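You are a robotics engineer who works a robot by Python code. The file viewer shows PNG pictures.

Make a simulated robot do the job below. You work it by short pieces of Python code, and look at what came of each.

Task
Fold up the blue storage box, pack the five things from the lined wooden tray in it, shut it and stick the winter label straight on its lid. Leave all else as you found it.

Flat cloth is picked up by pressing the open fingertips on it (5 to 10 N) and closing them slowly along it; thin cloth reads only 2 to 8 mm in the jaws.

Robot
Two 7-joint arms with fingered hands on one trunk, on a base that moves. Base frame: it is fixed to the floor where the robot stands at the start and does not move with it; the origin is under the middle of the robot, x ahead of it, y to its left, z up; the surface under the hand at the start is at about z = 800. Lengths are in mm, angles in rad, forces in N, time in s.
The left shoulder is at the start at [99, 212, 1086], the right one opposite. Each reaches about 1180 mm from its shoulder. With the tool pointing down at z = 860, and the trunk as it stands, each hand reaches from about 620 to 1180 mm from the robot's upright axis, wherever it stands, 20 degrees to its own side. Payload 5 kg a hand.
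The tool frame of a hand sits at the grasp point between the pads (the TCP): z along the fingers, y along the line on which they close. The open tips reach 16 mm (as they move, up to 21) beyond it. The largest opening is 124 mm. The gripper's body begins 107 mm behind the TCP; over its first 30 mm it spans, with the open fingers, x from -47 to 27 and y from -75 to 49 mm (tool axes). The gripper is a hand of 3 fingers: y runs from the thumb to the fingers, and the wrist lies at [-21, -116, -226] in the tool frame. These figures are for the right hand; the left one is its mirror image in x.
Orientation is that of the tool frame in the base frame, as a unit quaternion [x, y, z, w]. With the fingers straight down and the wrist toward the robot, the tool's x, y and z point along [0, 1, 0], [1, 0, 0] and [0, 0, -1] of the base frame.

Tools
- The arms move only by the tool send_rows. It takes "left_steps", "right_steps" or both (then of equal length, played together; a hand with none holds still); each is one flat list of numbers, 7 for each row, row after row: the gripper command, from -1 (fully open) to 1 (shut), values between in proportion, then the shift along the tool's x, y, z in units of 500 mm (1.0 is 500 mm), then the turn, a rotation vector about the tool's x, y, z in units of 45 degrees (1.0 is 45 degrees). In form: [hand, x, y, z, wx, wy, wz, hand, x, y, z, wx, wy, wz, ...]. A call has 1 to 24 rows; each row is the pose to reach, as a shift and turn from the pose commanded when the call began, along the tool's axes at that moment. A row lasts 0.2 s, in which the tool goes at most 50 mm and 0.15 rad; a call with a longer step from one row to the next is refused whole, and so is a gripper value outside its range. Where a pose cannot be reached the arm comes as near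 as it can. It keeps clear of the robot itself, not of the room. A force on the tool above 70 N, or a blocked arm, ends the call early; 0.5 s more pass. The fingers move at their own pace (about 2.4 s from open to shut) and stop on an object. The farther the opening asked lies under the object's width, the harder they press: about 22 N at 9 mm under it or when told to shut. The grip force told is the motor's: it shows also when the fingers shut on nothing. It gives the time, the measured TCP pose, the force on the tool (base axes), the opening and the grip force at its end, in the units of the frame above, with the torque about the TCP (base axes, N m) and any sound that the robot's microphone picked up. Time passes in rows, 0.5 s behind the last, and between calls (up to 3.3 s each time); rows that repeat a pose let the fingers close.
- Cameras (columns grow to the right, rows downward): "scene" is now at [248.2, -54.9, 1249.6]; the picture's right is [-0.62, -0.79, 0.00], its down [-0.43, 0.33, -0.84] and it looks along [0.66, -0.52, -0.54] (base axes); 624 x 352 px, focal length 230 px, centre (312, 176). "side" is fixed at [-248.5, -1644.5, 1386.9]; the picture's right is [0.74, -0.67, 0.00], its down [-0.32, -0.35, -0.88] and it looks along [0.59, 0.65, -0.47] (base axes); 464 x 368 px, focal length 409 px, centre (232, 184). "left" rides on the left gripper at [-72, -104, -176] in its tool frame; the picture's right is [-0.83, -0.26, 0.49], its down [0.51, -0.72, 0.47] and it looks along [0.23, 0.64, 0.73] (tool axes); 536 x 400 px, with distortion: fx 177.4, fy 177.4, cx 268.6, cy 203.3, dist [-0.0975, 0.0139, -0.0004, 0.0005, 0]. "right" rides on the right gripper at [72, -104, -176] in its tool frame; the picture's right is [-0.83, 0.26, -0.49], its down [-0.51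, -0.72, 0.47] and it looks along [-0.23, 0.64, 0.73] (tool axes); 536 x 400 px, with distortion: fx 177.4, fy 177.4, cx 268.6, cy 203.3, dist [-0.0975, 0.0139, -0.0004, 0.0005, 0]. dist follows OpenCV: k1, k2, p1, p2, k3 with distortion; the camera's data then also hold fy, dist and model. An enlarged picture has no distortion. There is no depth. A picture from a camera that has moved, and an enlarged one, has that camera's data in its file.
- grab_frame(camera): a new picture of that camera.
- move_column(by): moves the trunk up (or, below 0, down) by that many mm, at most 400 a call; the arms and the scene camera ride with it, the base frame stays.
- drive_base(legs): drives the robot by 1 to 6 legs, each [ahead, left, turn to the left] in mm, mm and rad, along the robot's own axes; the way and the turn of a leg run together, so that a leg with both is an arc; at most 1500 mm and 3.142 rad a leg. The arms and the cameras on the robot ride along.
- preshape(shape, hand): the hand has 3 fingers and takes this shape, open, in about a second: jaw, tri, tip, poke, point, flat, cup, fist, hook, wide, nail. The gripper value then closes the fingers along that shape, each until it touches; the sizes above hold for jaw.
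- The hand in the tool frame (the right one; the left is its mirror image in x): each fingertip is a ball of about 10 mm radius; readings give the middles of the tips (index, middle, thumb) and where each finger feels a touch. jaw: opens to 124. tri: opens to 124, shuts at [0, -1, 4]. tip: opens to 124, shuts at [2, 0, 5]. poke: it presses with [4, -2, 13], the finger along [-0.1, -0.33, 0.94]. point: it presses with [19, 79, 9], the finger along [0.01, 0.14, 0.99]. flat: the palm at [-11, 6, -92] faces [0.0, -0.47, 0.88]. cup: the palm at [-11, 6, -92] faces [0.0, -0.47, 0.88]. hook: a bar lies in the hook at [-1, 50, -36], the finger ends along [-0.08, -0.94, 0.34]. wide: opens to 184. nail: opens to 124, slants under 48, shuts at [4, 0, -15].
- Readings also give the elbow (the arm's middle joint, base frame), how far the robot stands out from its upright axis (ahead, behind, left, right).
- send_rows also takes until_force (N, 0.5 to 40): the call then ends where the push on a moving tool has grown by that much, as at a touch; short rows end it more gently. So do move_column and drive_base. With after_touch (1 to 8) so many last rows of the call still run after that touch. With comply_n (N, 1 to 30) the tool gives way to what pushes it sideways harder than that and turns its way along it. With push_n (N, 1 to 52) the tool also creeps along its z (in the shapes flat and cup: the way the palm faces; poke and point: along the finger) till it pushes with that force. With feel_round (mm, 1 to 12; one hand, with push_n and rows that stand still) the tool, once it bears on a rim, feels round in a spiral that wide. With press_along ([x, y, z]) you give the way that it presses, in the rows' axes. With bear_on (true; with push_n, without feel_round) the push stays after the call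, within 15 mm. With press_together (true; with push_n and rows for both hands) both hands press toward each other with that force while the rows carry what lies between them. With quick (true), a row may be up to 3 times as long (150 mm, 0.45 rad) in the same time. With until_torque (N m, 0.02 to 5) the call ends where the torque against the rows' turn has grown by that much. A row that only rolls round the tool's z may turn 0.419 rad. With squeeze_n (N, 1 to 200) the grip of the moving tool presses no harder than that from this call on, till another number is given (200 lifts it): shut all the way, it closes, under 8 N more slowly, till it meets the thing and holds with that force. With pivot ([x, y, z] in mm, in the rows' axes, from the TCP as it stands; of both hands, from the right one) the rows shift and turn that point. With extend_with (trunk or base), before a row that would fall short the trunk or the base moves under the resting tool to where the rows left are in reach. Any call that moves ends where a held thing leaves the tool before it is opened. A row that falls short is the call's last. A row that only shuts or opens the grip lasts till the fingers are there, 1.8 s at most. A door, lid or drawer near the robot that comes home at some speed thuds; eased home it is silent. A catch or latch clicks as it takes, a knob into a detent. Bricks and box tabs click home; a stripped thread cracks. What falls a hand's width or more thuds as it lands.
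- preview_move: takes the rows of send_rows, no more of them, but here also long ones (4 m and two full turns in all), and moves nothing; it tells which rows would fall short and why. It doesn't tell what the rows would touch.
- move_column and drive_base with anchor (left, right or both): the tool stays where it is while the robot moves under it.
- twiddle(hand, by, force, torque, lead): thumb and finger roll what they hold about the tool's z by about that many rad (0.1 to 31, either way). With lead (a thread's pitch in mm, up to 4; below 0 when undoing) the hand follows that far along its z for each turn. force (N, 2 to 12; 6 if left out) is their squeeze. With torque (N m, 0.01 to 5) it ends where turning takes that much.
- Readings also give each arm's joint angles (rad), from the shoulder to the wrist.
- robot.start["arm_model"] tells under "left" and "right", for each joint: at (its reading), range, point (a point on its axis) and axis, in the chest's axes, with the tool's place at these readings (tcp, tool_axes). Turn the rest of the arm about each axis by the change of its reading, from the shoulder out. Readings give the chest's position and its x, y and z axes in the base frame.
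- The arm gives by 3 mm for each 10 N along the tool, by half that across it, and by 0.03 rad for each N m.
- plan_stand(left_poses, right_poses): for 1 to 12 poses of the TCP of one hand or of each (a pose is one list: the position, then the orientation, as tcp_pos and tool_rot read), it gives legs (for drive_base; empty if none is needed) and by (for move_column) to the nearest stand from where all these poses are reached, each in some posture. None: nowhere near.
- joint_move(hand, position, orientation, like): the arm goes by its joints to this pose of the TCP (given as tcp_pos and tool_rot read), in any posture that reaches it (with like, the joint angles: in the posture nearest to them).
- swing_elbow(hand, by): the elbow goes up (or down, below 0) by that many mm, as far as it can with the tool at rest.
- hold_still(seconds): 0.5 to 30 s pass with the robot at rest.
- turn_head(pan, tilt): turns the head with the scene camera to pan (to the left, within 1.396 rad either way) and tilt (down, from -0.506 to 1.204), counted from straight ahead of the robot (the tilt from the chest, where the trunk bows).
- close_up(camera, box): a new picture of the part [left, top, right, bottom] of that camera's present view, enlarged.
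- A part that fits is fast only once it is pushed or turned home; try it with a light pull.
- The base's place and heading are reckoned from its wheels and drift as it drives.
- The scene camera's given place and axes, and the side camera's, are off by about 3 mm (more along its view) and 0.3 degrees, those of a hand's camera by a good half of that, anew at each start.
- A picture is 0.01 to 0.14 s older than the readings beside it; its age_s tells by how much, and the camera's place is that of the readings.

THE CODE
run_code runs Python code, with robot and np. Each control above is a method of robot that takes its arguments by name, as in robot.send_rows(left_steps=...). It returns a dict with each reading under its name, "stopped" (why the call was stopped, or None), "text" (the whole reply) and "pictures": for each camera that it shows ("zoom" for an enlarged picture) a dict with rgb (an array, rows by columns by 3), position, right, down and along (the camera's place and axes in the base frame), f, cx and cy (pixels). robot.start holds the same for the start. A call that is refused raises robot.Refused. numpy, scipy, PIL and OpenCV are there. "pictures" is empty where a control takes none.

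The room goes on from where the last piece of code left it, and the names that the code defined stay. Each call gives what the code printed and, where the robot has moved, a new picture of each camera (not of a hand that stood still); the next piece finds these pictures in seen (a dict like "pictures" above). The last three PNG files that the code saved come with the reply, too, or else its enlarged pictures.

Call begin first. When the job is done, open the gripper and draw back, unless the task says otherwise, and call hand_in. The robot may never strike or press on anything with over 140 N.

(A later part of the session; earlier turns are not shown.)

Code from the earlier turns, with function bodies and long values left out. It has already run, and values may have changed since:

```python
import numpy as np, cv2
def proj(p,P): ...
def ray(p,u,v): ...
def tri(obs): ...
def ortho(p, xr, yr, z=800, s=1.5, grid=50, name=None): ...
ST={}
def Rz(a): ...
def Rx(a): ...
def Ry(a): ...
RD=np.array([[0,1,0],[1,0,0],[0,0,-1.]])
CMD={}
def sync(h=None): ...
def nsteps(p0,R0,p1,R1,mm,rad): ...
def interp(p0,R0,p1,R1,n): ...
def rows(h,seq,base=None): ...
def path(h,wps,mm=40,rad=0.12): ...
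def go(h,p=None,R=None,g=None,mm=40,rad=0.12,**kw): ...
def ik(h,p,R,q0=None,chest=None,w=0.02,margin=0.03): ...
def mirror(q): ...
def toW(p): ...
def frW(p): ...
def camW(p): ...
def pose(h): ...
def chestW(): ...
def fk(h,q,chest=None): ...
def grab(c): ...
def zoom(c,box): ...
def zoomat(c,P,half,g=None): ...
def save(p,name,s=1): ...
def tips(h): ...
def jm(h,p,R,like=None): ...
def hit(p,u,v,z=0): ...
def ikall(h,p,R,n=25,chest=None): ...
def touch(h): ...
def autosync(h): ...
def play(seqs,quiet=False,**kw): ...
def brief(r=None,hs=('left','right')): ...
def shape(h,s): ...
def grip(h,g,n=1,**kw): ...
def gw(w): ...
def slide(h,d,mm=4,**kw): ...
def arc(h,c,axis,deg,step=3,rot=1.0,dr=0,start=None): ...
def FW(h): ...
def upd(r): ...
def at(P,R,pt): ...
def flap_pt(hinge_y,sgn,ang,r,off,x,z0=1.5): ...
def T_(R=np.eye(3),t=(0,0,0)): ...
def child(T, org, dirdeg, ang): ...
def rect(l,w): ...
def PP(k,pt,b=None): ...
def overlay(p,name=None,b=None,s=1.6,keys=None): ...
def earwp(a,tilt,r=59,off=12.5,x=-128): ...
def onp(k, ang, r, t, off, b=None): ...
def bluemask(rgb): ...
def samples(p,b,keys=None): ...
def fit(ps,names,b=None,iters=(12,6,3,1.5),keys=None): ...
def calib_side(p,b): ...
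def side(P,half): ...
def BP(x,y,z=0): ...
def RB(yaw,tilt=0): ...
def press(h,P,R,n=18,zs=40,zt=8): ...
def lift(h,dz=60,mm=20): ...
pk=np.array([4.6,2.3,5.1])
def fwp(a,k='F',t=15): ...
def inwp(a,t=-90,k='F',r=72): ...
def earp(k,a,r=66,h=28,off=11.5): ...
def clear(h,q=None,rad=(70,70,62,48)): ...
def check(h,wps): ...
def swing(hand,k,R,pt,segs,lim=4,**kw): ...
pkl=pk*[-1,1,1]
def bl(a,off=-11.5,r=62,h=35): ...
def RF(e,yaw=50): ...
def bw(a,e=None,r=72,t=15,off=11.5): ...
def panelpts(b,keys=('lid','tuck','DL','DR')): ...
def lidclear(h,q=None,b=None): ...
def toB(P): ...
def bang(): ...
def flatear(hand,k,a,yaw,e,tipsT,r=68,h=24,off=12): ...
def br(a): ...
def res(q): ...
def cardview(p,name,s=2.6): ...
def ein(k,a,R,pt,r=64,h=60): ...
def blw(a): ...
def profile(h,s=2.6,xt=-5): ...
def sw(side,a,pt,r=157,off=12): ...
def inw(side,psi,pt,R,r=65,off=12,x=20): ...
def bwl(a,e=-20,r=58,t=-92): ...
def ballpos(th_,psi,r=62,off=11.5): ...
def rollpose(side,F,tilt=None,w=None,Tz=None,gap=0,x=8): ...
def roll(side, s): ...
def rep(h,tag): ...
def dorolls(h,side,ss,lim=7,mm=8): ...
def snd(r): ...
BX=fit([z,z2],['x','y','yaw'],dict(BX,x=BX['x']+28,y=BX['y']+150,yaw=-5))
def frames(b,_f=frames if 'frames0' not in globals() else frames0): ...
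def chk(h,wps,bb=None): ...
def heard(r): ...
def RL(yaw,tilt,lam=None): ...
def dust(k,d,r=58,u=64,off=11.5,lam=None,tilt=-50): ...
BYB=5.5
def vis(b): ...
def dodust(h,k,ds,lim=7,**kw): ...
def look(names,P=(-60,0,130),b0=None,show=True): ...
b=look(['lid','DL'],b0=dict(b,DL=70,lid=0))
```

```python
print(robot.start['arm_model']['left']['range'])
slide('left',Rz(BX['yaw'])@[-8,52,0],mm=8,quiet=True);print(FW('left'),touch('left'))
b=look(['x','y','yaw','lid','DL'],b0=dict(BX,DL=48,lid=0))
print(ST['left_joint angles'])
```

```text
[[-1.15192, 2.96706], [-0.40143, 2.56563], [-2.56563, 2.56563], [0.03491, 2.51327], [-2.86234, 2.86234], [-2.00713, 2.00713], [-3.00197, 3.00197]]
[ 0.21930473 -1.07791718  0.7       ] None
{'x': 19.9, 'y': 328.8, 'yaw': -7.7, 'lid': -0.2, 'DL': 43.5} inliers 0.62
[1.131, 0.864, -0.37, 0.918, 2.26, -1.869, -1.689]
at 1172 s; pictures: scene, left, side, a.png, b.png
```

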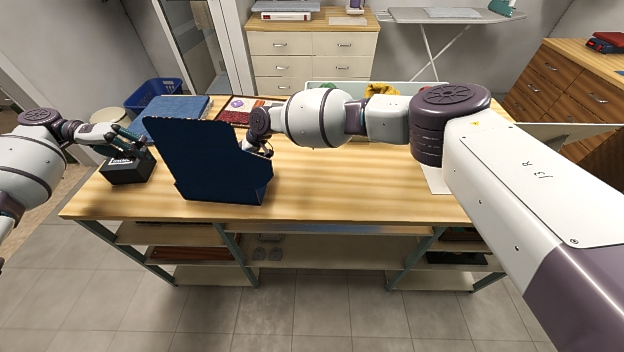

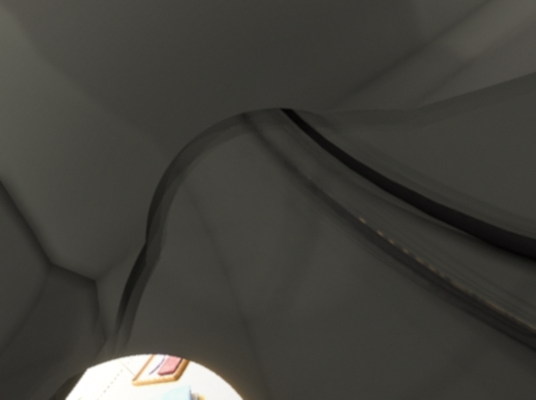

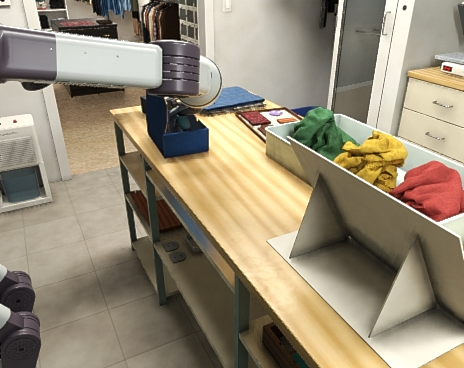

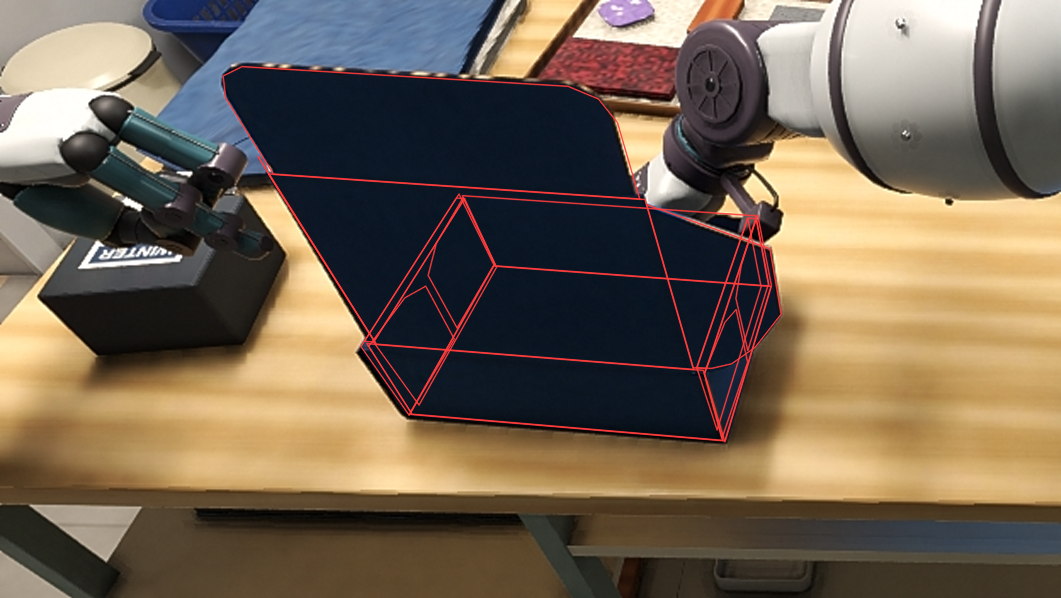

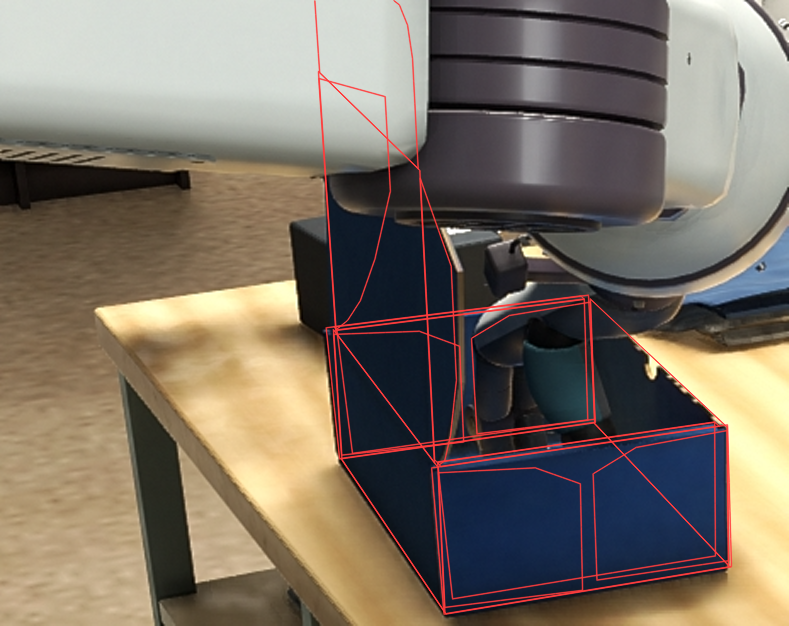

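```python
BX.update(x=18.5,y=323,yaw=-7.5,lid=0,DL=44)
def dust(k,d,r=57,u=80,off=11.5,lam=None,tilt=-58,yw=(55,72)):
    sg=1 if k=='DL' else -1
    bb=dict(BX,lid=BX['lid'] if lam is None else lam)
    P=onp(k,d,r,sg*u,off,bb)
    R=RL(-sg*np.interp(d,[0,130],yw),tilt,0.5*bb['lid'])
    return (at(P,R,pkl if sg>0 else pk),R)
def dodust(h,k,ds,lim=7,**kw):
    for d in ds:
        w=dust(k,d,**kw)
        r=play({h:path(h,[w],mm=8,rad=0.06)+[w]},quiet=True)
        print(d,'F',FW(h).round(1),'tip',toB(tips(h)[0]).round(),'touch',[None if t is None else toB(t).round().tolist() for t in (touch(h) or [])],heard(r))
        if r['stopped'] or np.linalg.norm(FW(h))>lim: print(r['stopped']);return False
    return True
chk('left',[dust('DL',d) for d in (25,60,90,130)])
```

```text
[-19. 512. 166.] err 0 {'stand': 825, 'bin': 681, 'table': 115, 'disp': 99} {'upper': 457, 'fore': 209, 'wrist': 233, 'palm': 82, 'cam': 224} [ 0.61  0.93 -0.03  1.31  2.57 -1.31 -1.58]
[  9. 490. 165.] err 0 {'stand': 825, 'bin': 647, 'table': 114, 'disp': 64} {'upper': 409, 'fore': 177, 'wrist': 201, 'palm': 48, 'cam': 190} [ 0.76  0.89 -0.14  1.2   2.53 -1.39 -1.57]
[ 19. 461. 164.] err 0 {'stand': 825, 'bin': 613, 'table': 113, 'disp': 49} {'upper': 381, 'fore': 146, 'wrist': 170, 'palm': 17, 'cam': 161} [ 0.84  0.85 -0.2   1.18  2.51 -1.43 -1.56]
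[  8. 422. 165.] err 0 {'stand': 825, 'bin': 576, 'table': 114, 'disp': 43} {'upper': 370, 'fore': 109, 'wrist': 133, 'palm': -12, 'cam': 136} [ 0.85  0.83 -0.23  1.21  2.5  -1.46 -1.55]
at 1172 s; pictures: none, as the robot has not moved
```

```python
w=dust('DL',25)
go('left',w[0]+Rz(BX['yaw'])@[-5,15,5],w[1],mm=8,rad=0.06);print(ST['left_joint angles'],clear('left'))
dodust('left','DL',[25,45,60,75,90,100,110])
b=look(['lid'],b0=dict(BX,DL=110,lid=0));print(clear('left'))
z=zoomat('right',BP(-60,100,160),50);save(overlay(z,b=b,s=1.5),'c.png')
```

```text
L [-24.2 527.9 169.3] F [-0.  -0.9  0.3] w 0.0 gf 0.0 touch None
[0.614, 0.88, 0.065, 1.281, 2.48, -1.375, -1.525] {'stand': 825, 'bin': 697, 'table': 119, 'disp': 105}
25 F [-0.5 -0.7  0.6] tip [-64. 175. 165.] touch [] []
45 F [-0.8 -0.6  0.3] tip [-46. 166. 164.] touch [] []
60 F [-0.7  0.6  0.1] tip [-34. 159. 164.] touch [[-32.0, 147.0, 164.0], None, None] []
75 F [-0.4  0.9  1.3] tip [-24. 146. 163.] touch [[-21.0, 134.0, 161.0], None, None] []
90 F [-0.2  2.6 -0.4] tip [-19. 132. 163.] touch [[-18.0, 120.0, 161.0], None, None] []
100 F [ 0.4  2.  -0.3] tip [-17. 121. 167.] touch [[-16.0, 108.0, 166.0], None, None] []
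110 F [ 0.1  1.1 -0.6] tip [-19. 112. 163.] touch [[-18.0, 100.0, 161.0], None, None] []
{'lid': -1.4} inliers 0.52
{'stand': 824, 'bin': 593, 'table': 113, 'disp': 45}
at 1183 s; pictures: scene, left, side, a.png, b.png, c.png
```

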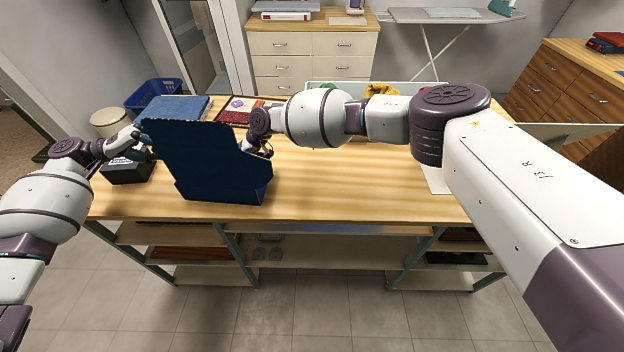

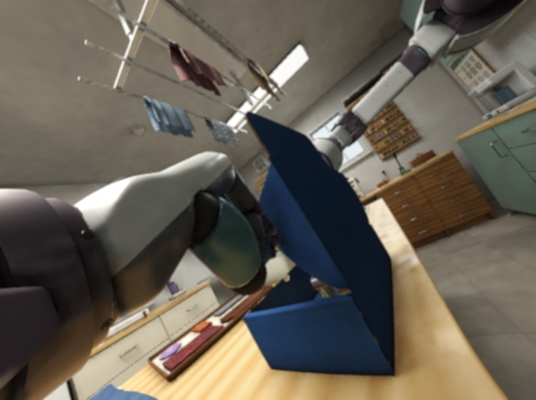

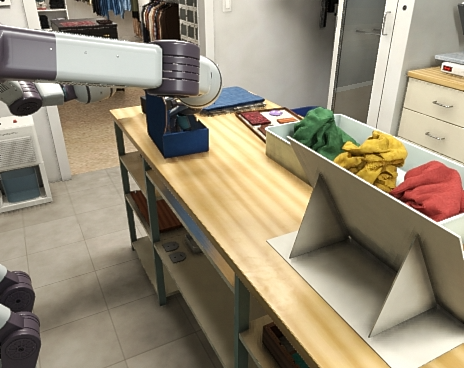

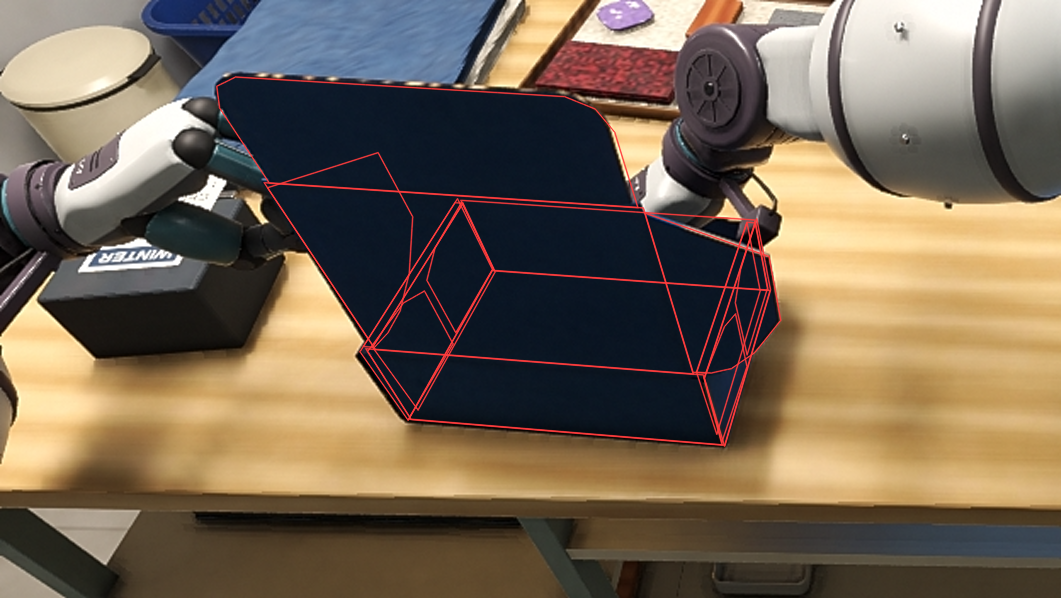

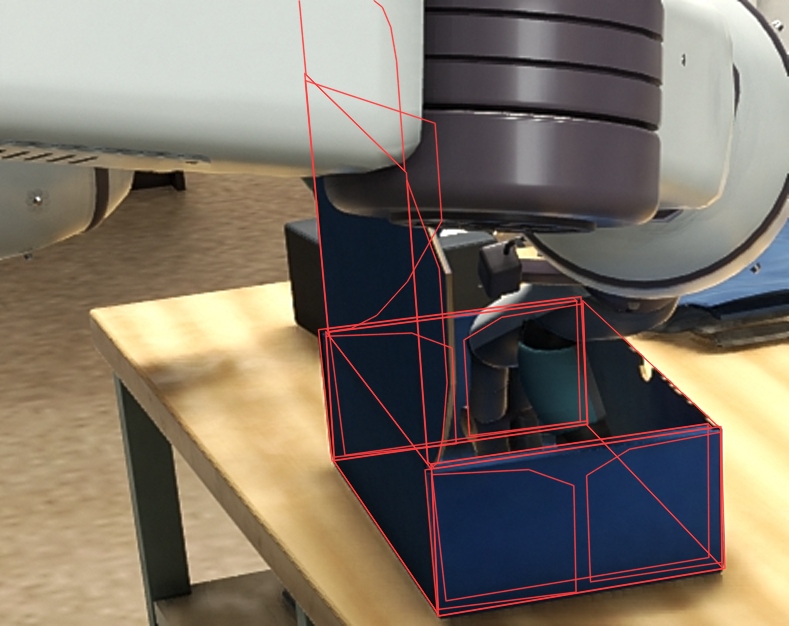

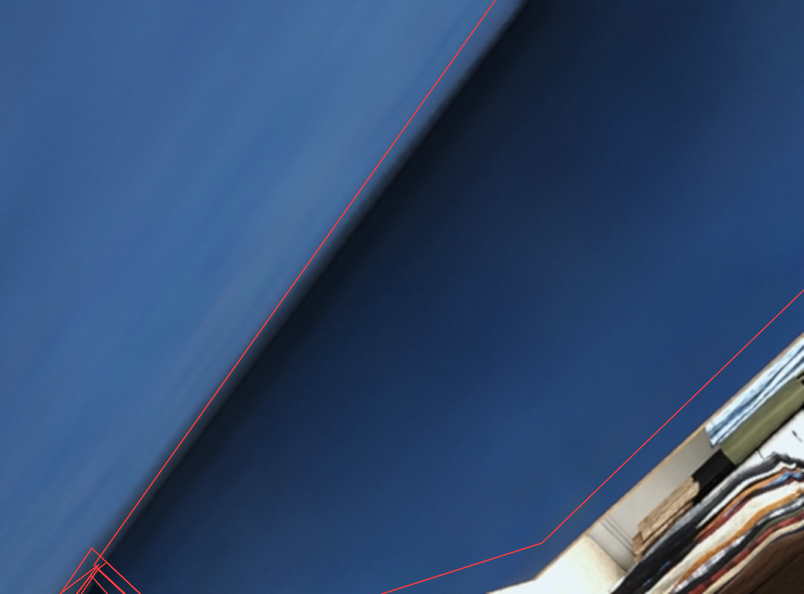

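```python
dodust('left','DL',[120,130],r=54,lam=-3)
def flapang(P,lam,sg):
    q=toB(P);n=(q[0]+82.5)*np.cos(np.radians(lam))-(q[2]-85.8)*np.sin(np.radians(lam));y=sg*q[1]-118.3
    return np.degrees(np.arctan2(n,y)).round(1),np.hypot(n,y).round(1)
b=look(['lid'],b0=dict(BX,DL=130,lid=-3),show=False)
print(flapang(touch('left')[0],b['lid'],1))
dodust('left','DL',[120,110,100,92,85,75],r=54,lam=-1)
b=look(['lid'],b0=dict(BX,DL=92,lid=-1))
z=grab('right');save(overlay(z,b=b,s=1.8),'c.png')
```

```text
120 F [1.1 1.1 0.7] tip [-26. 105. 167.] touch [[-27.0, 91.0, 166.0], None, None] []
130 F [ 1.8  1.4 -0.1] tip [-31.  96. 167.] touch [[-32.0, 82.0, 166.0], None, None] []
{'lid': -5.0} inliers 0.57
(np.float64(122.1), np.float64(67.8))
120 F [ 0.7  0.7 -0.5] tip [-25. 105. 165.] touch [[-25.0, 93.0, 163.0], None, None] []
110 F [ 0.1  0.3 -0.2] tip [-22. 113. 166.] touch [[-22.0, 101.0, 163.0], None, None] []
100 F [ 0.7  0.5 -0.6] tip [-23. 123. 166.] touch [[-22.0, 111.0, 163.0], None, None] []
92 F [0.1 0.1 1. ] tip [-24. 129. 165.] touch [[-23.0, 117.0, 162.0], None, None] []
85 F [-0.5 -0.4  0.2] tip [-25. 136. 165.] touch [] []
75 F [ 1.  -0.2  0.7] tip [-29. 147. 166.] touch [] []
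{'lid': -4.7} inliers 0.55
at 1191 s; pictures: scene, left, side, a.png, b.png, c.png
```

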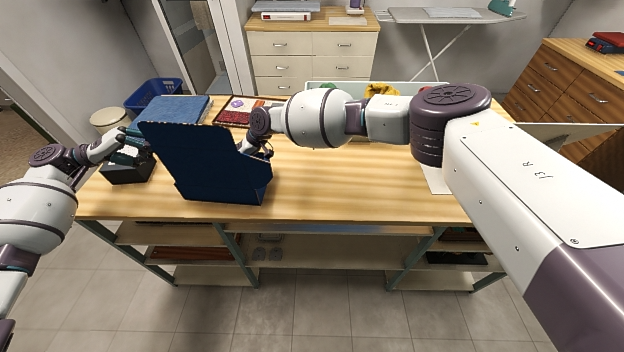

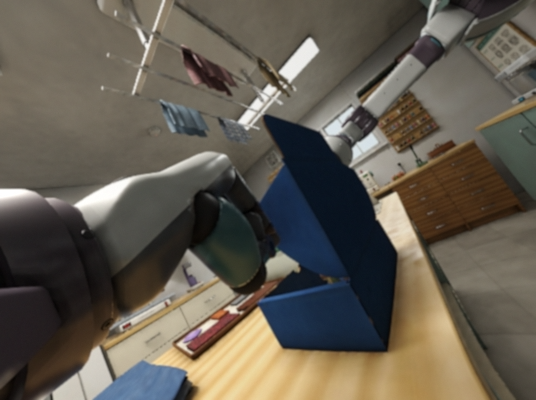

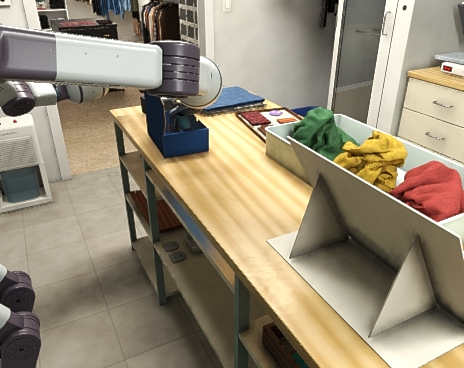

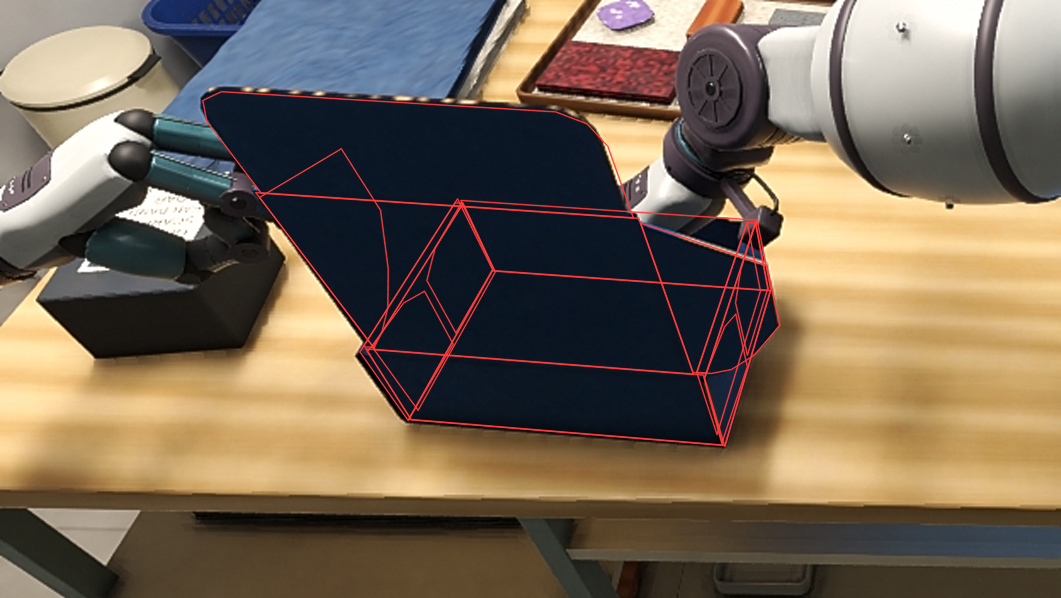

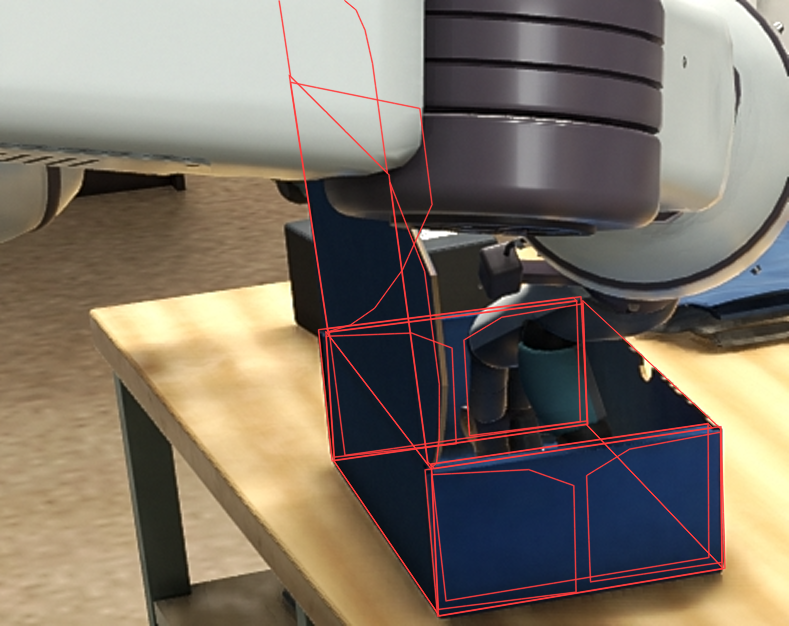

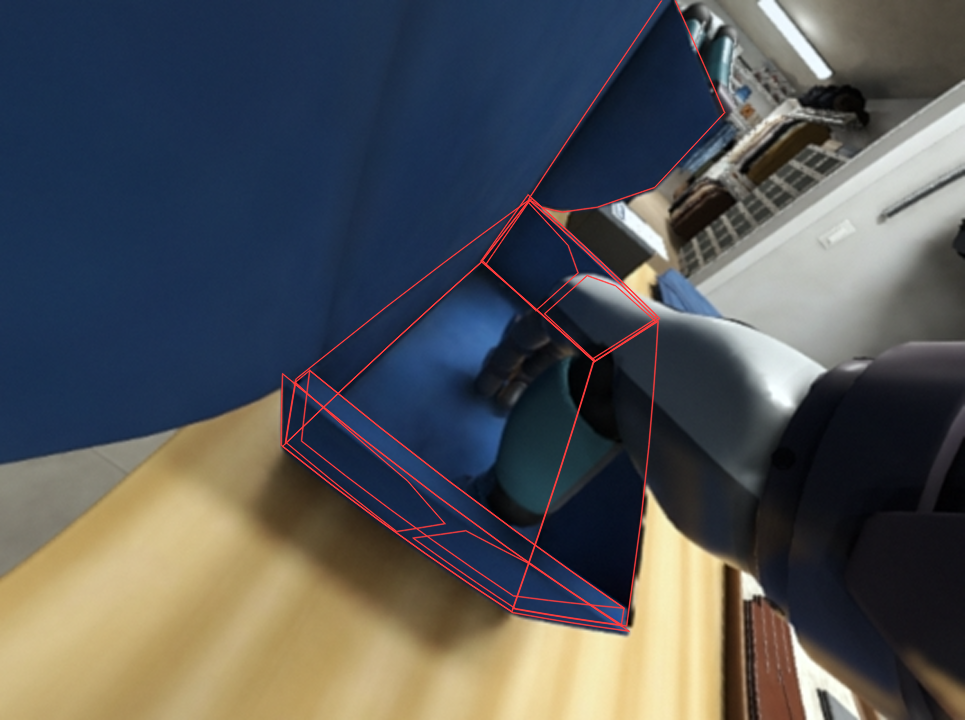

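```python
dodust('left','DL',[95,115,130,138],r=54,lam=-5)
print(flapang(touch('left')[0],-7,1))
dodust('left','DL',[120,106,102,98,94,90,75],r=54,lam=-5)
```

```text
95 F [0.3 1.3 0.5] tip [-30. 128. 171.] touch [[-28.0, 115.0, 168.0], None, None] []
115 F [-0.3  1.4  0.2] tip [-29. 108. 169.] touch [[-28.0, 97.0, 167.0], None, None] []
130 F [1.  0.9 0.2] tip [-34.  95. 167.] touch [[-34.0, 83.0, 166.0], None, None] []
138 F [ 1.3  2.5 -1.2] tip [-39.  89. 171.] touch [[-41.0, 80.0, 169.0], None, None] []
(np.float64(126.3), np.float64(64.2))
120 F [ 0.8 -0.   0.6] tip [-31. 103. 170.] touch [[-30.0, 90.0, 168.0], None, None] []
106 F [-0.4  0.1  0.4] tip [-29. 117. 170.] touch [[-27.0, 105.0, 168.0], None, None] []
102 F [0.3 0.9 0.3] tip [-29. 120. 169.] touch [[-28.0, 108.0, 166.0], None, None] []
98 F [-0.1  1.1  0.9] tip [-27. 125. 170.] touch [[-27.0, 113.0, 167.0], None, None] []
94 F [-0.1 -0.5 -0.1] tip [-29. 128. 170.] touch [] []
90 F [-0.3  0.4 -0.7] tip [-31. 131. 166.] touch [] []
75 F [-0.2 -0.  -0.9] tip [-36. 145. 169.] touch [] []
at 1201 s; pictures: scene, left, side
```

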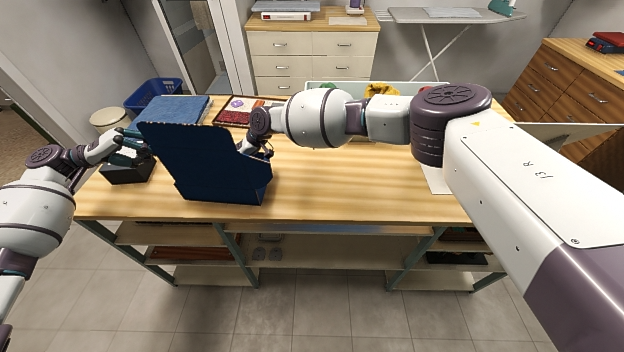

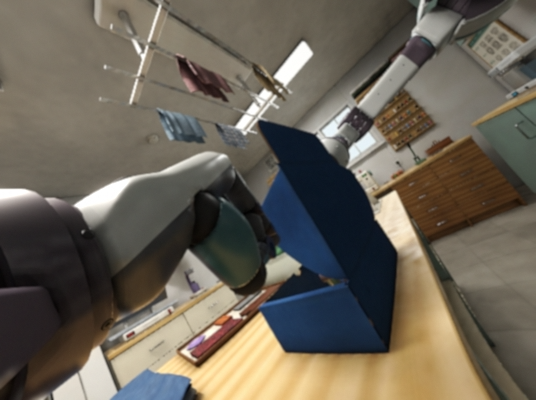

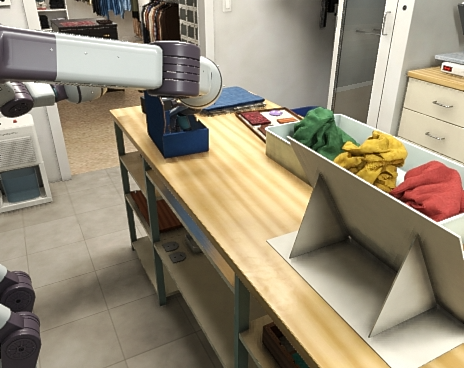

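```python
BX.update(DL=95,lid=-5.5)
slide('left',Rz(BX['yaw'])@[0,50,40],mm=15,quiet=True)
lift('right',170)
go('right',BP(10,-270,220),RB(90,-20),mm=35,quiet=True)
shape('right','poke');sync('right')
go('left',BP(30,240,240),RB(-90,-15),mm=25,quiet=True)
shape('left','jaw');sync('left')
Rh=RB(-100,-1)
chk('left',[(BP(27,52,200),Rh),(BP(27,52,18),Rh)])
w=dust('DR',-22,u=66)
chk('right',[(BP(-110,-280,200),w[1]),(w[0]+Rz(BX['yaw'])@[-15,-40,0],w[1]),w]+[dust('DR',d) for d in (45,90,130)])
```

```text
R [ 20.1 271.7 176.1] F [-0.7  0.2 -1. ] w 62.3 gf 0.1 touch None
[ 52. 371. 200.] err 0 {'stand': 785, 'bin': 420, 'table': 263, 'disp': 248} {'upper': 202, 'fore': 24, 'wrist': 157, 'palm': 81, 'cam': 85} [ 1.4   0.75 -0.64  1.3   1.7  -1.83 -1.37]
[ 52. 371.  18.] err 0 {'stand': 771, 'bin': 355, 'table': 164, 'disp': 126} {'upper': 216, 'fore': -18, 'wrist': 54, 'palm': 24, 'cam': 32} [ 1.24  0.69 -0.69  1.16  1.6  -1.66 -1.6 ]
[-127.   60.  200.] err 0 {'stand': 214, 'bin': 442, 'table': 186, 'disp': 720} {'upper': 597, 'fore': 269, 'wrist': 293, 'palm': 145, 'cam': 265} [ 1.64  0.99 -1.89  2.27  1.94  0.68 -0.91]
[-138.  128.  150.] err 0 {'stand': 208, 'bin': 452, 'table': 154, 'disp': 661} {'upper': 565, 'fore': 223, 'wrist': 247, 'palm': 93, 'cam': 239} [ 1.56  0.82 -1.91  2.2   1.98  0.79 -1.03]
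[-118.  165.  150.] err 0 {'stand': 187, 'bin': 432, 'table': 141, 'disp': 618} {'upper': 541, 'fore': 182, 'wrist': 206, 'palm': 55, 'cam': 205} [ 1.57  0.72 -1.89  2.14  2.05  0.8  -1.07]
[-55. 157. 168.] err 0 {'stand': 152, 'bin': 347, 'table': 119, 'disp': 609} {'upper': 544, 'fore': 151, 'wrist': 175, 'palm': 25, 'cam': 152} [ 1.64  0.73 -1.84  2.    1.9   0.59 -0.79]
[-25. 191. 170.] err 0 {'stand': 128, 'bin': 294, 'table': 115, 'disp': 578} {'upper': 521, 'fore': 114, 'wrist': 138, 'palm': 9, 'cam': 109} [ 1.65  0.66 -1.81  1.87  1.7   0.49 -0.55]
[-25. 231. 170.] err 0 {'stand': 120, 'bin': 273, 'table': 116, 'disp': 550} {'upper': 494, 'fore': 80, 'wrist': 104, 'palm': -1, 'cam': 82} [ 1.68  0.58 -1.82  1.8   1.56  0.46 -0.38]
at 1213 s; pictures: scene, right, left, side
```

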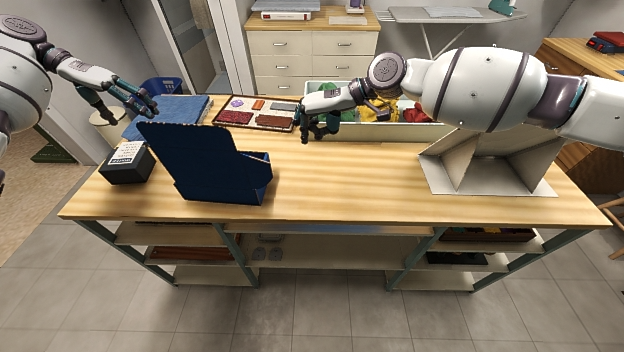

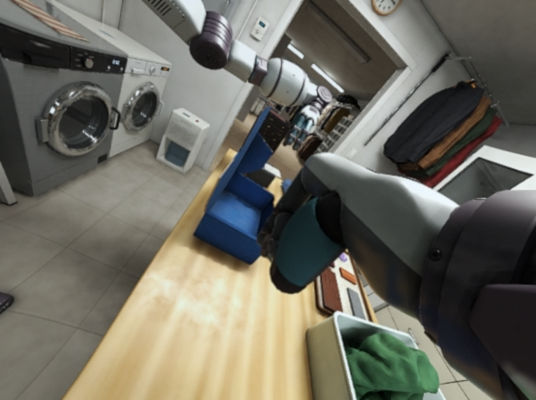

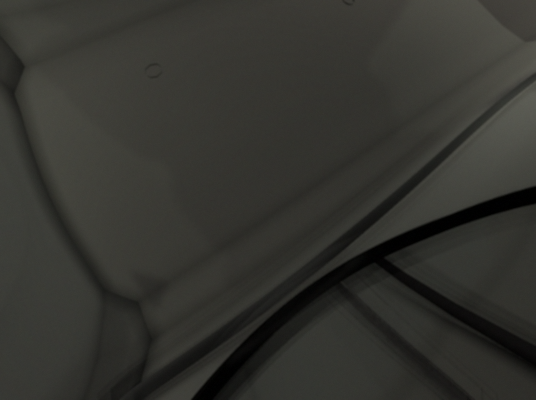

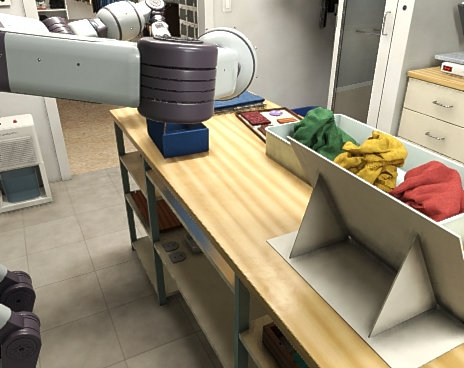

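```python
def RW(al): return Rz(BX['yaw'])@Rx(al)@RD
chk('left',[(BP(0,240,200),RW(-50)),(BP(0,170,110),RW(-55)),(BP(0,100,55),RW(-55))])
go('left',BP(0,240,200),RW(-50),mm=25,rad=0.1)
shape('left','wide');sync('left')
p,R=pose('left');print([(R.T@(t-p)).round(1) for t in tips('left')],ST['left_grip_width'],ST['left_joint angles'])
grip('left',-0.85,2,quiet=True)
p,R=pose('left');print([(R.T@(t-p)).round(1) for t in tips('left')],ST['left_grip_width'])
z=zoomat('scene',p,70);save(z['rgb'],'a.png')
b=look(['x','y','yaw','lid'],show=False)
```

```text
[ 50. 561. 200.] err 0 {'stand': 824, 'bin': 648, 'table': 248, 'disp': 186} {'upper': 403, 'fore': 234, 'wrist': 265, 'palm': 181, 'cam': 200} [ 0.95  1.09 -0.33  1.27  2.02 -1.16 -0.06]
[ 41. 492. 110.] err 0 {'stand': 824, 'bin': 581, 'table': 149, 'disp': 90} {'upper': 406, 'fore': 177, 'wrist': 202, 'palm': 111, 'cam': 132} [ 0.81  1.   -0.33  1.32  2.05 -1.03 -0.1 ]
[ 32. 422.  55.] err 0 {'stand': 824, 'bin': 518, 'table': 94, 'disp': 51} {'upper': 409, 'fore': 109, 'wrist': 133, 'palm': 48, 'cam': 61} [ 0.75  0.94 -0.37  1.4   2.   -0.91 -0.08]
L [ 48.7 562.9 199.2] F [0.6 1.1 0.2] w 117.6 gf 0.1 touch None
[array([ -9.4,  99. , -17.7]), array([ 16.4,  98.1, -16.2]), array([  -2.7, -102.2,  -17.9])] 181.8 [0.974, 1.121, -0.391, 1.264, 2.066, -1.141, -0.079]
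[array([ -7.7,  94.5, -11.9]), array([ 16.6,  94. , -11.4]), array([  0.7, -95.4, -13.4])] 170.1
{'x': 19.7, 'y': 329.2, 'yaw': -7.8, 'lid': -5.3} inliers 0.57
at 1222 s; pictures: scene, left, side, a.png
```

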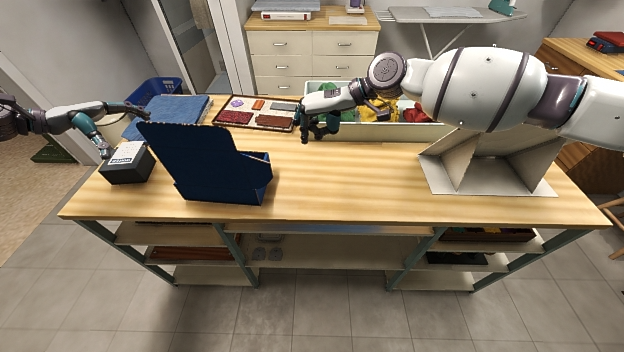

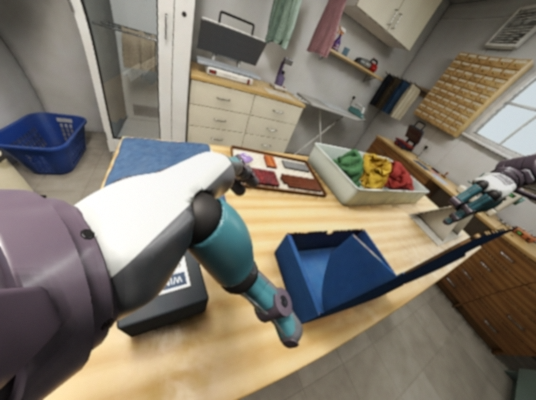

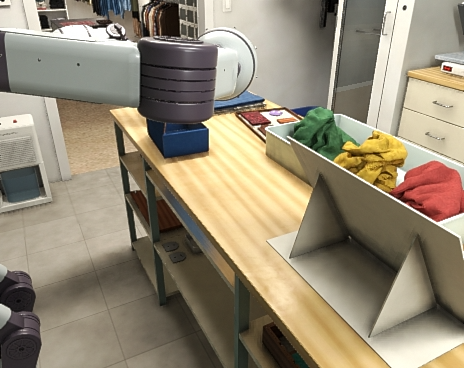

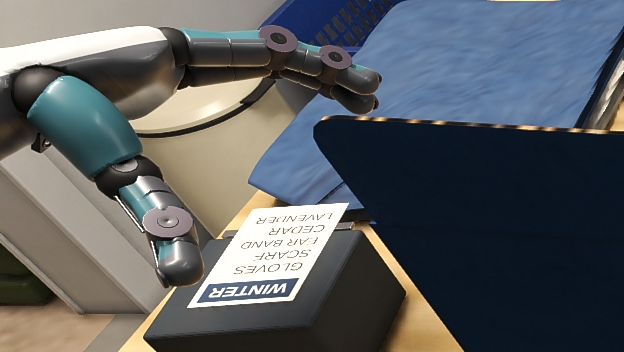

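```python
BX.update(x=19,y=323.5,yaw=-7.7,lid=-5.3)
for seed in ([1.74,1.01,-1.31,1.45,2.05,-1.39,-1.27],[2.0,0.8,-1.7,1.3,2.2,-1.1,-1.2]):
  for yw,P in ((-100,(27,52)),(-112,(25,55))):
    q,ep,er=ik('left',BP(P[0],P[1],18),RB(yw,-1),np.array(seed));print(yw,round(ep+300*er),q.round(2),lidclear('left',q),lidclear('left',q,dict(BX,lid=8)),fk('left',q)[2][3].round())
```

```text
-100 0 [ 1.56  0.83 -1.37  1.15  2.04 -1.38 -1.67] {'upper': 216, 'fore': 0, 'wrist': 54, 'palm': 24, 'cam': 32} {'upper': 262, 'fore': -5, 'wrist': 39, 'palm': 2, 'cam': 29} [-306.  594.  343.]
-112 0 [ 1.59  0.78 -1.38  1.08  2.02 -1.51 -1.85] {'upper': 192, 'fore': -8, 'wrist': 68, 'palm': 28, 'cam': 45} {'upper': 239, 'fore': -13, 'wrist': 49, 'palm': 10, 'cam': 42} [-289.  575.  343.]
-100 0 [ 1.75  0.84 -1.71  1.15  2.25 -1.26 -1.75] {'upper': 213, 'fore': 2, 'wrist': 54, 'palm': 24, 'cam': 32} {'upper': 260, 'fore': -4, 'wrist': 39, 'palm': 2, 'cam': 29} [-291.  594.  393.]
-112 0 [ 1.76  0.78 -1.71  1.08  2.23 -1.4  -1.92] {'upper': 189, 'fore': -6, 'wrist': 68, 'palm': 28, 'cam': 45} {'upper': 237, 'fore': -12, 'wrist': 49, 'palm': 10, 'cam': 43} [-274.  575.  391.]
at 1222 s; pictures: none, as the robot has not moved
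```

```python
def BPb(b,x,y,z=0): return Rz(b['yaw'])@np.array([x,y,z],float)+[b['x'],b['y'],0]
def RBb(b,yaw,tilt=0): return Rz(b['yaw']+yaw)@RD@Rx(tilt)
go('left',BP(35,200,220),RB(-90,0),mm=25,rad=0.1,quiet=True)
shape('left','jaw');sync('left');grip('left',gw(45),1,quiet=True)
print(ST['left_joint angles'])
chk('left',[(BP(38,124,130),RB(-90)),(BP(38,124,58),RB(-90))])
B1=dict(BX,x=35,y=200,yaw=28)
chk('left',[(BPb(B1,38,124,58),RBb(B1,-90)),(BPb(B1,27,52,18),RBb(B1,-100,-1))],B1)
sv=dict(BX);BX.update(B1)
chk('right',[dust('DR',d) for d in (-20,45,90,130)],dict(B1,DR=45))
BX.update(sv)
print(pose('right')[0],lidclear('right',b=B1))
```

```text
[1.496, 0.831, -0.648, 1.04, 1.667, -1.857, -1.501]
[ 73. 441. 130.] err 0 {'stand': 823, 'bin': 454, 'table': 245, 'disp': 193} {'upper': 229, 'fore': 50, 'wrist': 153, 'palm': 24, 'cam': 102} [ 1.35  0.79 -0.66  1.16  1.65 -1.71 -1.45]
[ 73. 441.  58.] err 0 {'stand': 822, 'bin': 433, 'table': 203, 'disp': 135} {'upper': 230, 'fore': 40, 'wrist': 113, 'palm': 18, 'cam': 89} [ 1.29  0.76 -0.68  1.1   1.62 -1.64 -1.53]
[ 10. 327.  58.] err 0 {'stand': 724, 'bin': 387, 'table': 197, 'disp': 195} {'upper': 394, 'fore': 89, 'wrist': 113, 'palm': 18, 'cam': 89} [ 1.02  0.9  -0.63  1.69  1.41 -1.17 -0.61]
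[ 34. 259.  18.] err 0 {'stand': 672, 'bin': 305, 'table': 156, 'disp': 190} {'upper': 340, 'fore': 30, 'wrist': 54, 'palm': 24, 'cam': 32} [ 1.08  0.75 -0.71  1.56  1.41 -1.2  -0.79]
[ 17.  -8. 165.] err 0 {'stand': -6, 'bin': 151, 'table': 108, 'disp': 795} {'upper': 560, 'fore': 234, 'wrist': 258, 'palm': 108, 'cam': 250} [ 1.22  0.75 -1.03  1.46  2.83 -0.93 -1.81]
[ 72.  23. 168.] err 0 {'stand': 0, 'bin': 71, 'table': 112, 'disp': 767} {'upper': 485, 'fore': 192, 'wrist': 216, 'palm': 63, 'cam': 206} [ 1.35  0.59 -1.08  1.19  2.8  -1.11 -1.78]
[ 77.  67. 170.] err 0 {'stand': 29, 'bin': 41, 'table': 115, 'disp': 728} {'upper': 430, 'fore': 147, 'wrist': 171, 'palm': 18, 'cam': 162} [ 1.4   0.48 -1.12  1.08  2.78 -1.2  -1.77]
[ 54. 100. 169.] err 0 {'stand': 51, 'bin': 41, 'table': 116, 'disp': 691} {'upper': 411, 'fore': 110, 'wrist': 134, 'palm': -12, 'cam': 136} [ 1.41  0.44 -1.14  1.09  2.76 -1.24 -1.76]
[ -6.54880924  52.75341788 220.6       ] {'upper': 535, 'fore': 138, 'wrist': 162, 'palm': 5, 'cam': 164}
at 1229 s; pictures: scene, left, side
```

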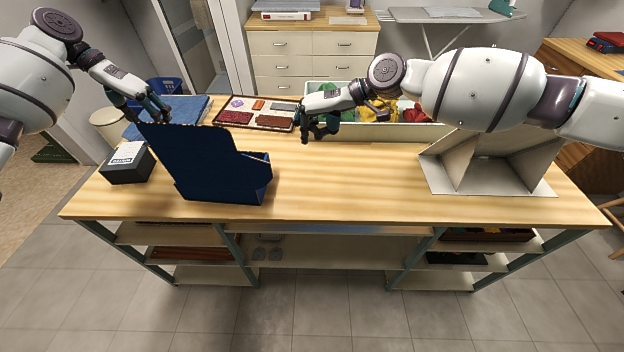

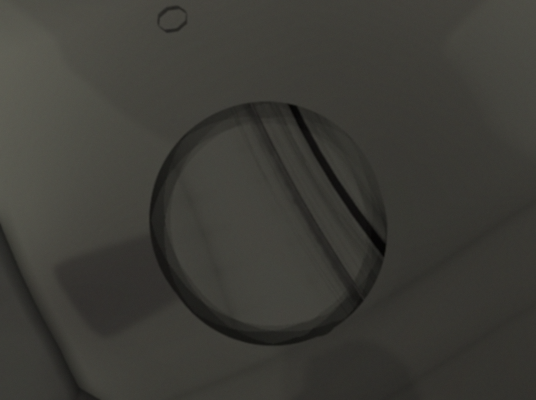

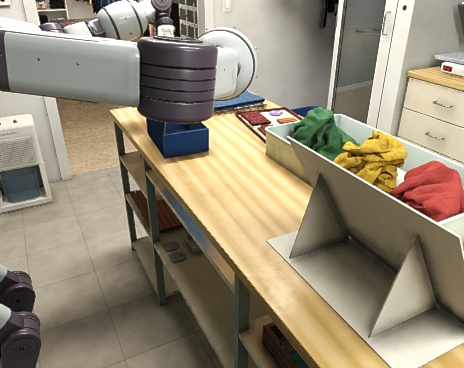

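```python
for B1 in (dict(BX,x=10,y=300,yaw=22),dict(BX,x=0,y=280,yaw=15)):
    chk('left',[(BPb(B1,38,124,58),RBb(B1,-90)),(BPb(B1,27,52,18),RBb(B1,-100,-1))],B1)
    sv=dict(BX);BX.update(B1)
    chk('right',[dust('DR',d) for d in (-20,45,90,130)],dict(B1,DR=45))
    BX.update(sv)
```

```text
[ -1. 429.  58.] err 0 {'stand': 824, 'bin': 474, 'table': 205, 'disp': 148} {'upper': 351, 'fore': 89, 'wrist': 113, 'palm': 18, 'cam': 89} [ 0.98  1.   -0.56  1.58  1.6  -1.23 -0.92]
[ 16. 358.  18.] err 0 {'stand': 772, 'bin': 393, 'table': 164, 'disp': 134} {'upper': 302, 'fore': 25, 'wrist': 54, 'palm': 24, 'cam': 32} [ 1.04  0.86 -0.64  1.5   1.57 -1.28 -1.05]
[-30.  95. 165.] err 0 {'stand': 97, 'bin': 225, 'table': 108, 'disp': 696} {'upper': 599, 'fore': 234, 'wrist': 258, 'palm': 109, 'cam': 250} [ 1.1   0.7  -0.99  1.71  2.69 -0.58 -1.75]
[ 28. 120. 168.] err 0 {'stand': 76, 'bin': 141, 'table': 112, 'disp': 668} {'upper': 550, 'fore': 192, 'wrist': 216, 'palm': 63, 'cam': 206} [ 1.23  0.57 -1.03  1.46  2.68 -0.77 -1.73]
[ 38. 164. 170.] err 0 {'stand': 92, 'bin': 105, 'table': 115, 'disp': 630} {'upper': 501, 'fore': 147, 'wrist': 171, 'palm': 18, 'cam': 162} [ 1.3   0.46 -1.07  1.34  2.67 -0.87 -1.72]
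[ 18. 198. 169.] err 0 {'stand': 110, 'bin': 102, 'table': 116, 'disp': 599} {'upper': 474, 'fore': 110, 'wrist': 134, 'palm': -12, 'cam': 136} [ 1.32  0.41 -1.11  1.31  2.66 -0.93 -1.71]
[  5. 410.  58.] err 0 {'stand': 820, 'bin': 449, 'table': 202, 'disp': 150} {'upper': 333, 'fore': 89, 'wrist': 113, 'palm': 18, 'cam': 89} [ 1.03  0.95 -0.59  1.54  1.61 -1.31 -1.01]
[ 13. 337.  18.] err 0 {'stand': 751, 'bin': 369, 'table': 163, 'disp': 144} {'upper': 286, 'fore': 22, 'wrist': 54, 'palm': 24, 'cam': 32} [ 1.07  0.82 -0.66  1.48  1.58 -1.35 -1.13]
[-65.  81. 165.] err 0 {'stand': 131, 'bin': 289, 'table': 108, 'disp': 710} {'upper': 592, 'fore': 234, 'wrist': 258, 'palm': 108, 'cam': 250} [ 0.96  0.77 -0.91  1.88  2.63 -0.41 -1.75]
[ -4.  99. 168.] err 0 {'stand': 92, 'bin': 204, 'table': 112, 'disp': 685} {'upper': 560, 'fore': 192, 'wrist': 216, 'palm': 63, 'cam': 206} [ 1.11  0.66 -0.96  1.66  2.63 -0.59 -1.71]
[ 11. 141. 170.] err 0 {'stand': 97, 'bin': 163, 'table': 115, 'disp': 649} {'upper': 525, 'fore': 147, 'wrist': 171, 'palm': 18, 'cam': 162} [ 1.19  0.56 -1.01  1.54  2.62 -0.69 -1.69]
[ -4. 178. 169.] err 0 {'stand': 113, 'bin': 155, 'table': 116, 'disp': 620} {'upper': 501, 'fore': 110, 'wrist': 134, 'palm': -12, 'cam': 136} [ 1.23  0.51 -1.05  1.5   2.61 -0.75 -1.68]
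at 1229 s; pictures: none, as the robot has not moved
```

```python
B1=dict(BX,x=10,y=300,yaw=22)
chk('right',[(np.array([-60,-10,230.]),Rz(70)@RD@Rx(-40))],B1)
go('right',[-60,-10,230.],Rz(70)@RD@Rx(-40),mm=25,quiet=True)
go('left',BP(38,124,130),RB(-90),gw(45),mm=20,quiet=True)
r=go('left',BP(38,124,58),RB(-90),gw(45),mm=8,until_force=4);rep('left','straddle')
if not r['stopped']:
    grip('left',1.0,2,quiet=True);rep('left','pinch')
```

```text
[-60. -10. 230.] err 0 {'stand': 81, 'bin': 312, 'table': 256, 'disp': 809} {'upper': 634, 'fore': 292, 'wrist': 316, 'palm': 167, 'cam': 304} [ 1.54  1.06 -1.37  1.99  2.43 -0.36 -1.18]
L [ 73.4 440.6  57.5] F [-0.4 -1.  -0.2] w 44.9 gf 0.0 touch None
straddle F [-0.4 -1.  -0.2] w 44.9 tips [[30.0, 90.0, 52.0], [54.0, 91.0, 53.0], [38.0, 156.0, 53.0]] touch []
pinch F [-0.   0.   0.3] w 5.3 tips [[32.0, 113.0, 53.0], [54.0, 112.0, 53.0], [38.0, 136.0, 54.0]] touch [[31.0, 119.0, 54.0], [54.0, 120.0, 54.0], [38.0, 129.0, 54.0]]
at 1238 s; pictures: scene, right, left, side
```

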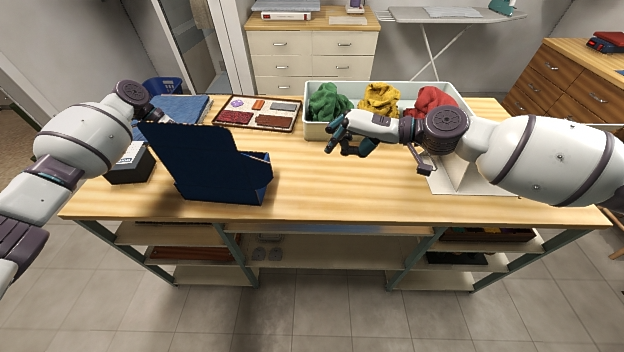

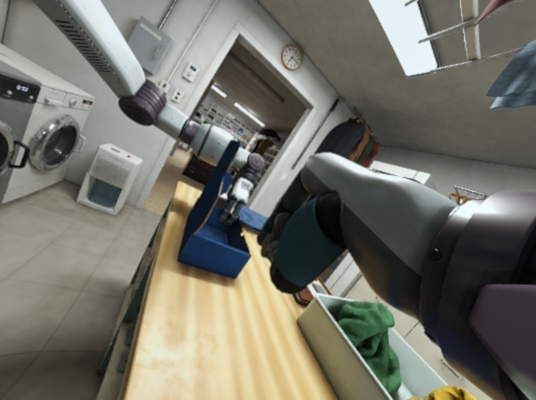

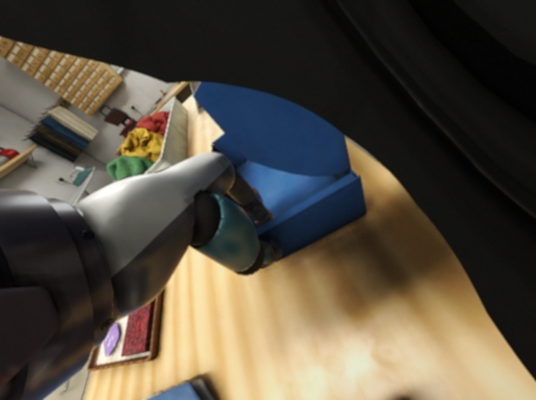

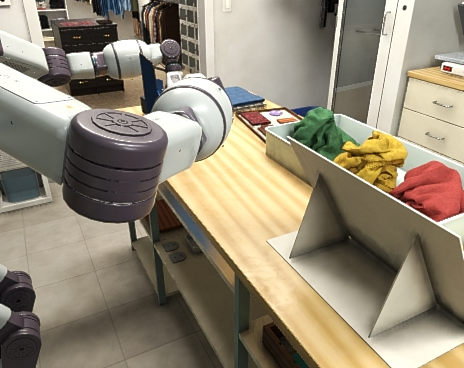

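```python
def dragto(h,b0,b1,n=16,**kw):
    p,R=CMD[h];loc=Rz(-b0['yaw'])@(p-np.array([b0['x'],b0['y'],0]));Rl=Rz(-b0['yaw'])@R
    seq=[]
    for t in np.arange(1,n+1)/n:
        bb={k:b0[k]+(b1[k]-b0[k])*t for k in('x','y','yaw')}
        seq.append((BPb(bb,*loc),Rz(bb['yaw'])@Rl))
    return play({h:seq+[seq[-1]]},**kw)
dragto('left',BX,B1)
b=look(['x','y','yaw','lid','DR'],P=(0,0,110),b0=B1);rep('left','')
```

```text
L [ -2.5 428.6  57.6] F [-0.1 -0.1  0.2] w 5.4 gf 22.4 touch [[-8.2, 422.7, 54.4], [13.7, 430.4, 53.2], [-4.9, 435.0, 54.6]]
{'x': 5.1, 'y': 305.6, 'yaw': 19.0, 'lid': -2.9, 'DR': 0.6} inliers 0.49
 F [-0.1 -0.1  0.2] w 5.4 tips [[-37.0, 89.0, 53.0], [-15.0, 98.0, 54.0], [-41.0, 112.0, 55.0]] touch [[-40.0, 95.0, 54.0], [-20.0, 105.0, 53.0], [-39.0, 107.0, 55.0]]
at 1241 s; pictures: scene, left, side, a.png, b.png
```

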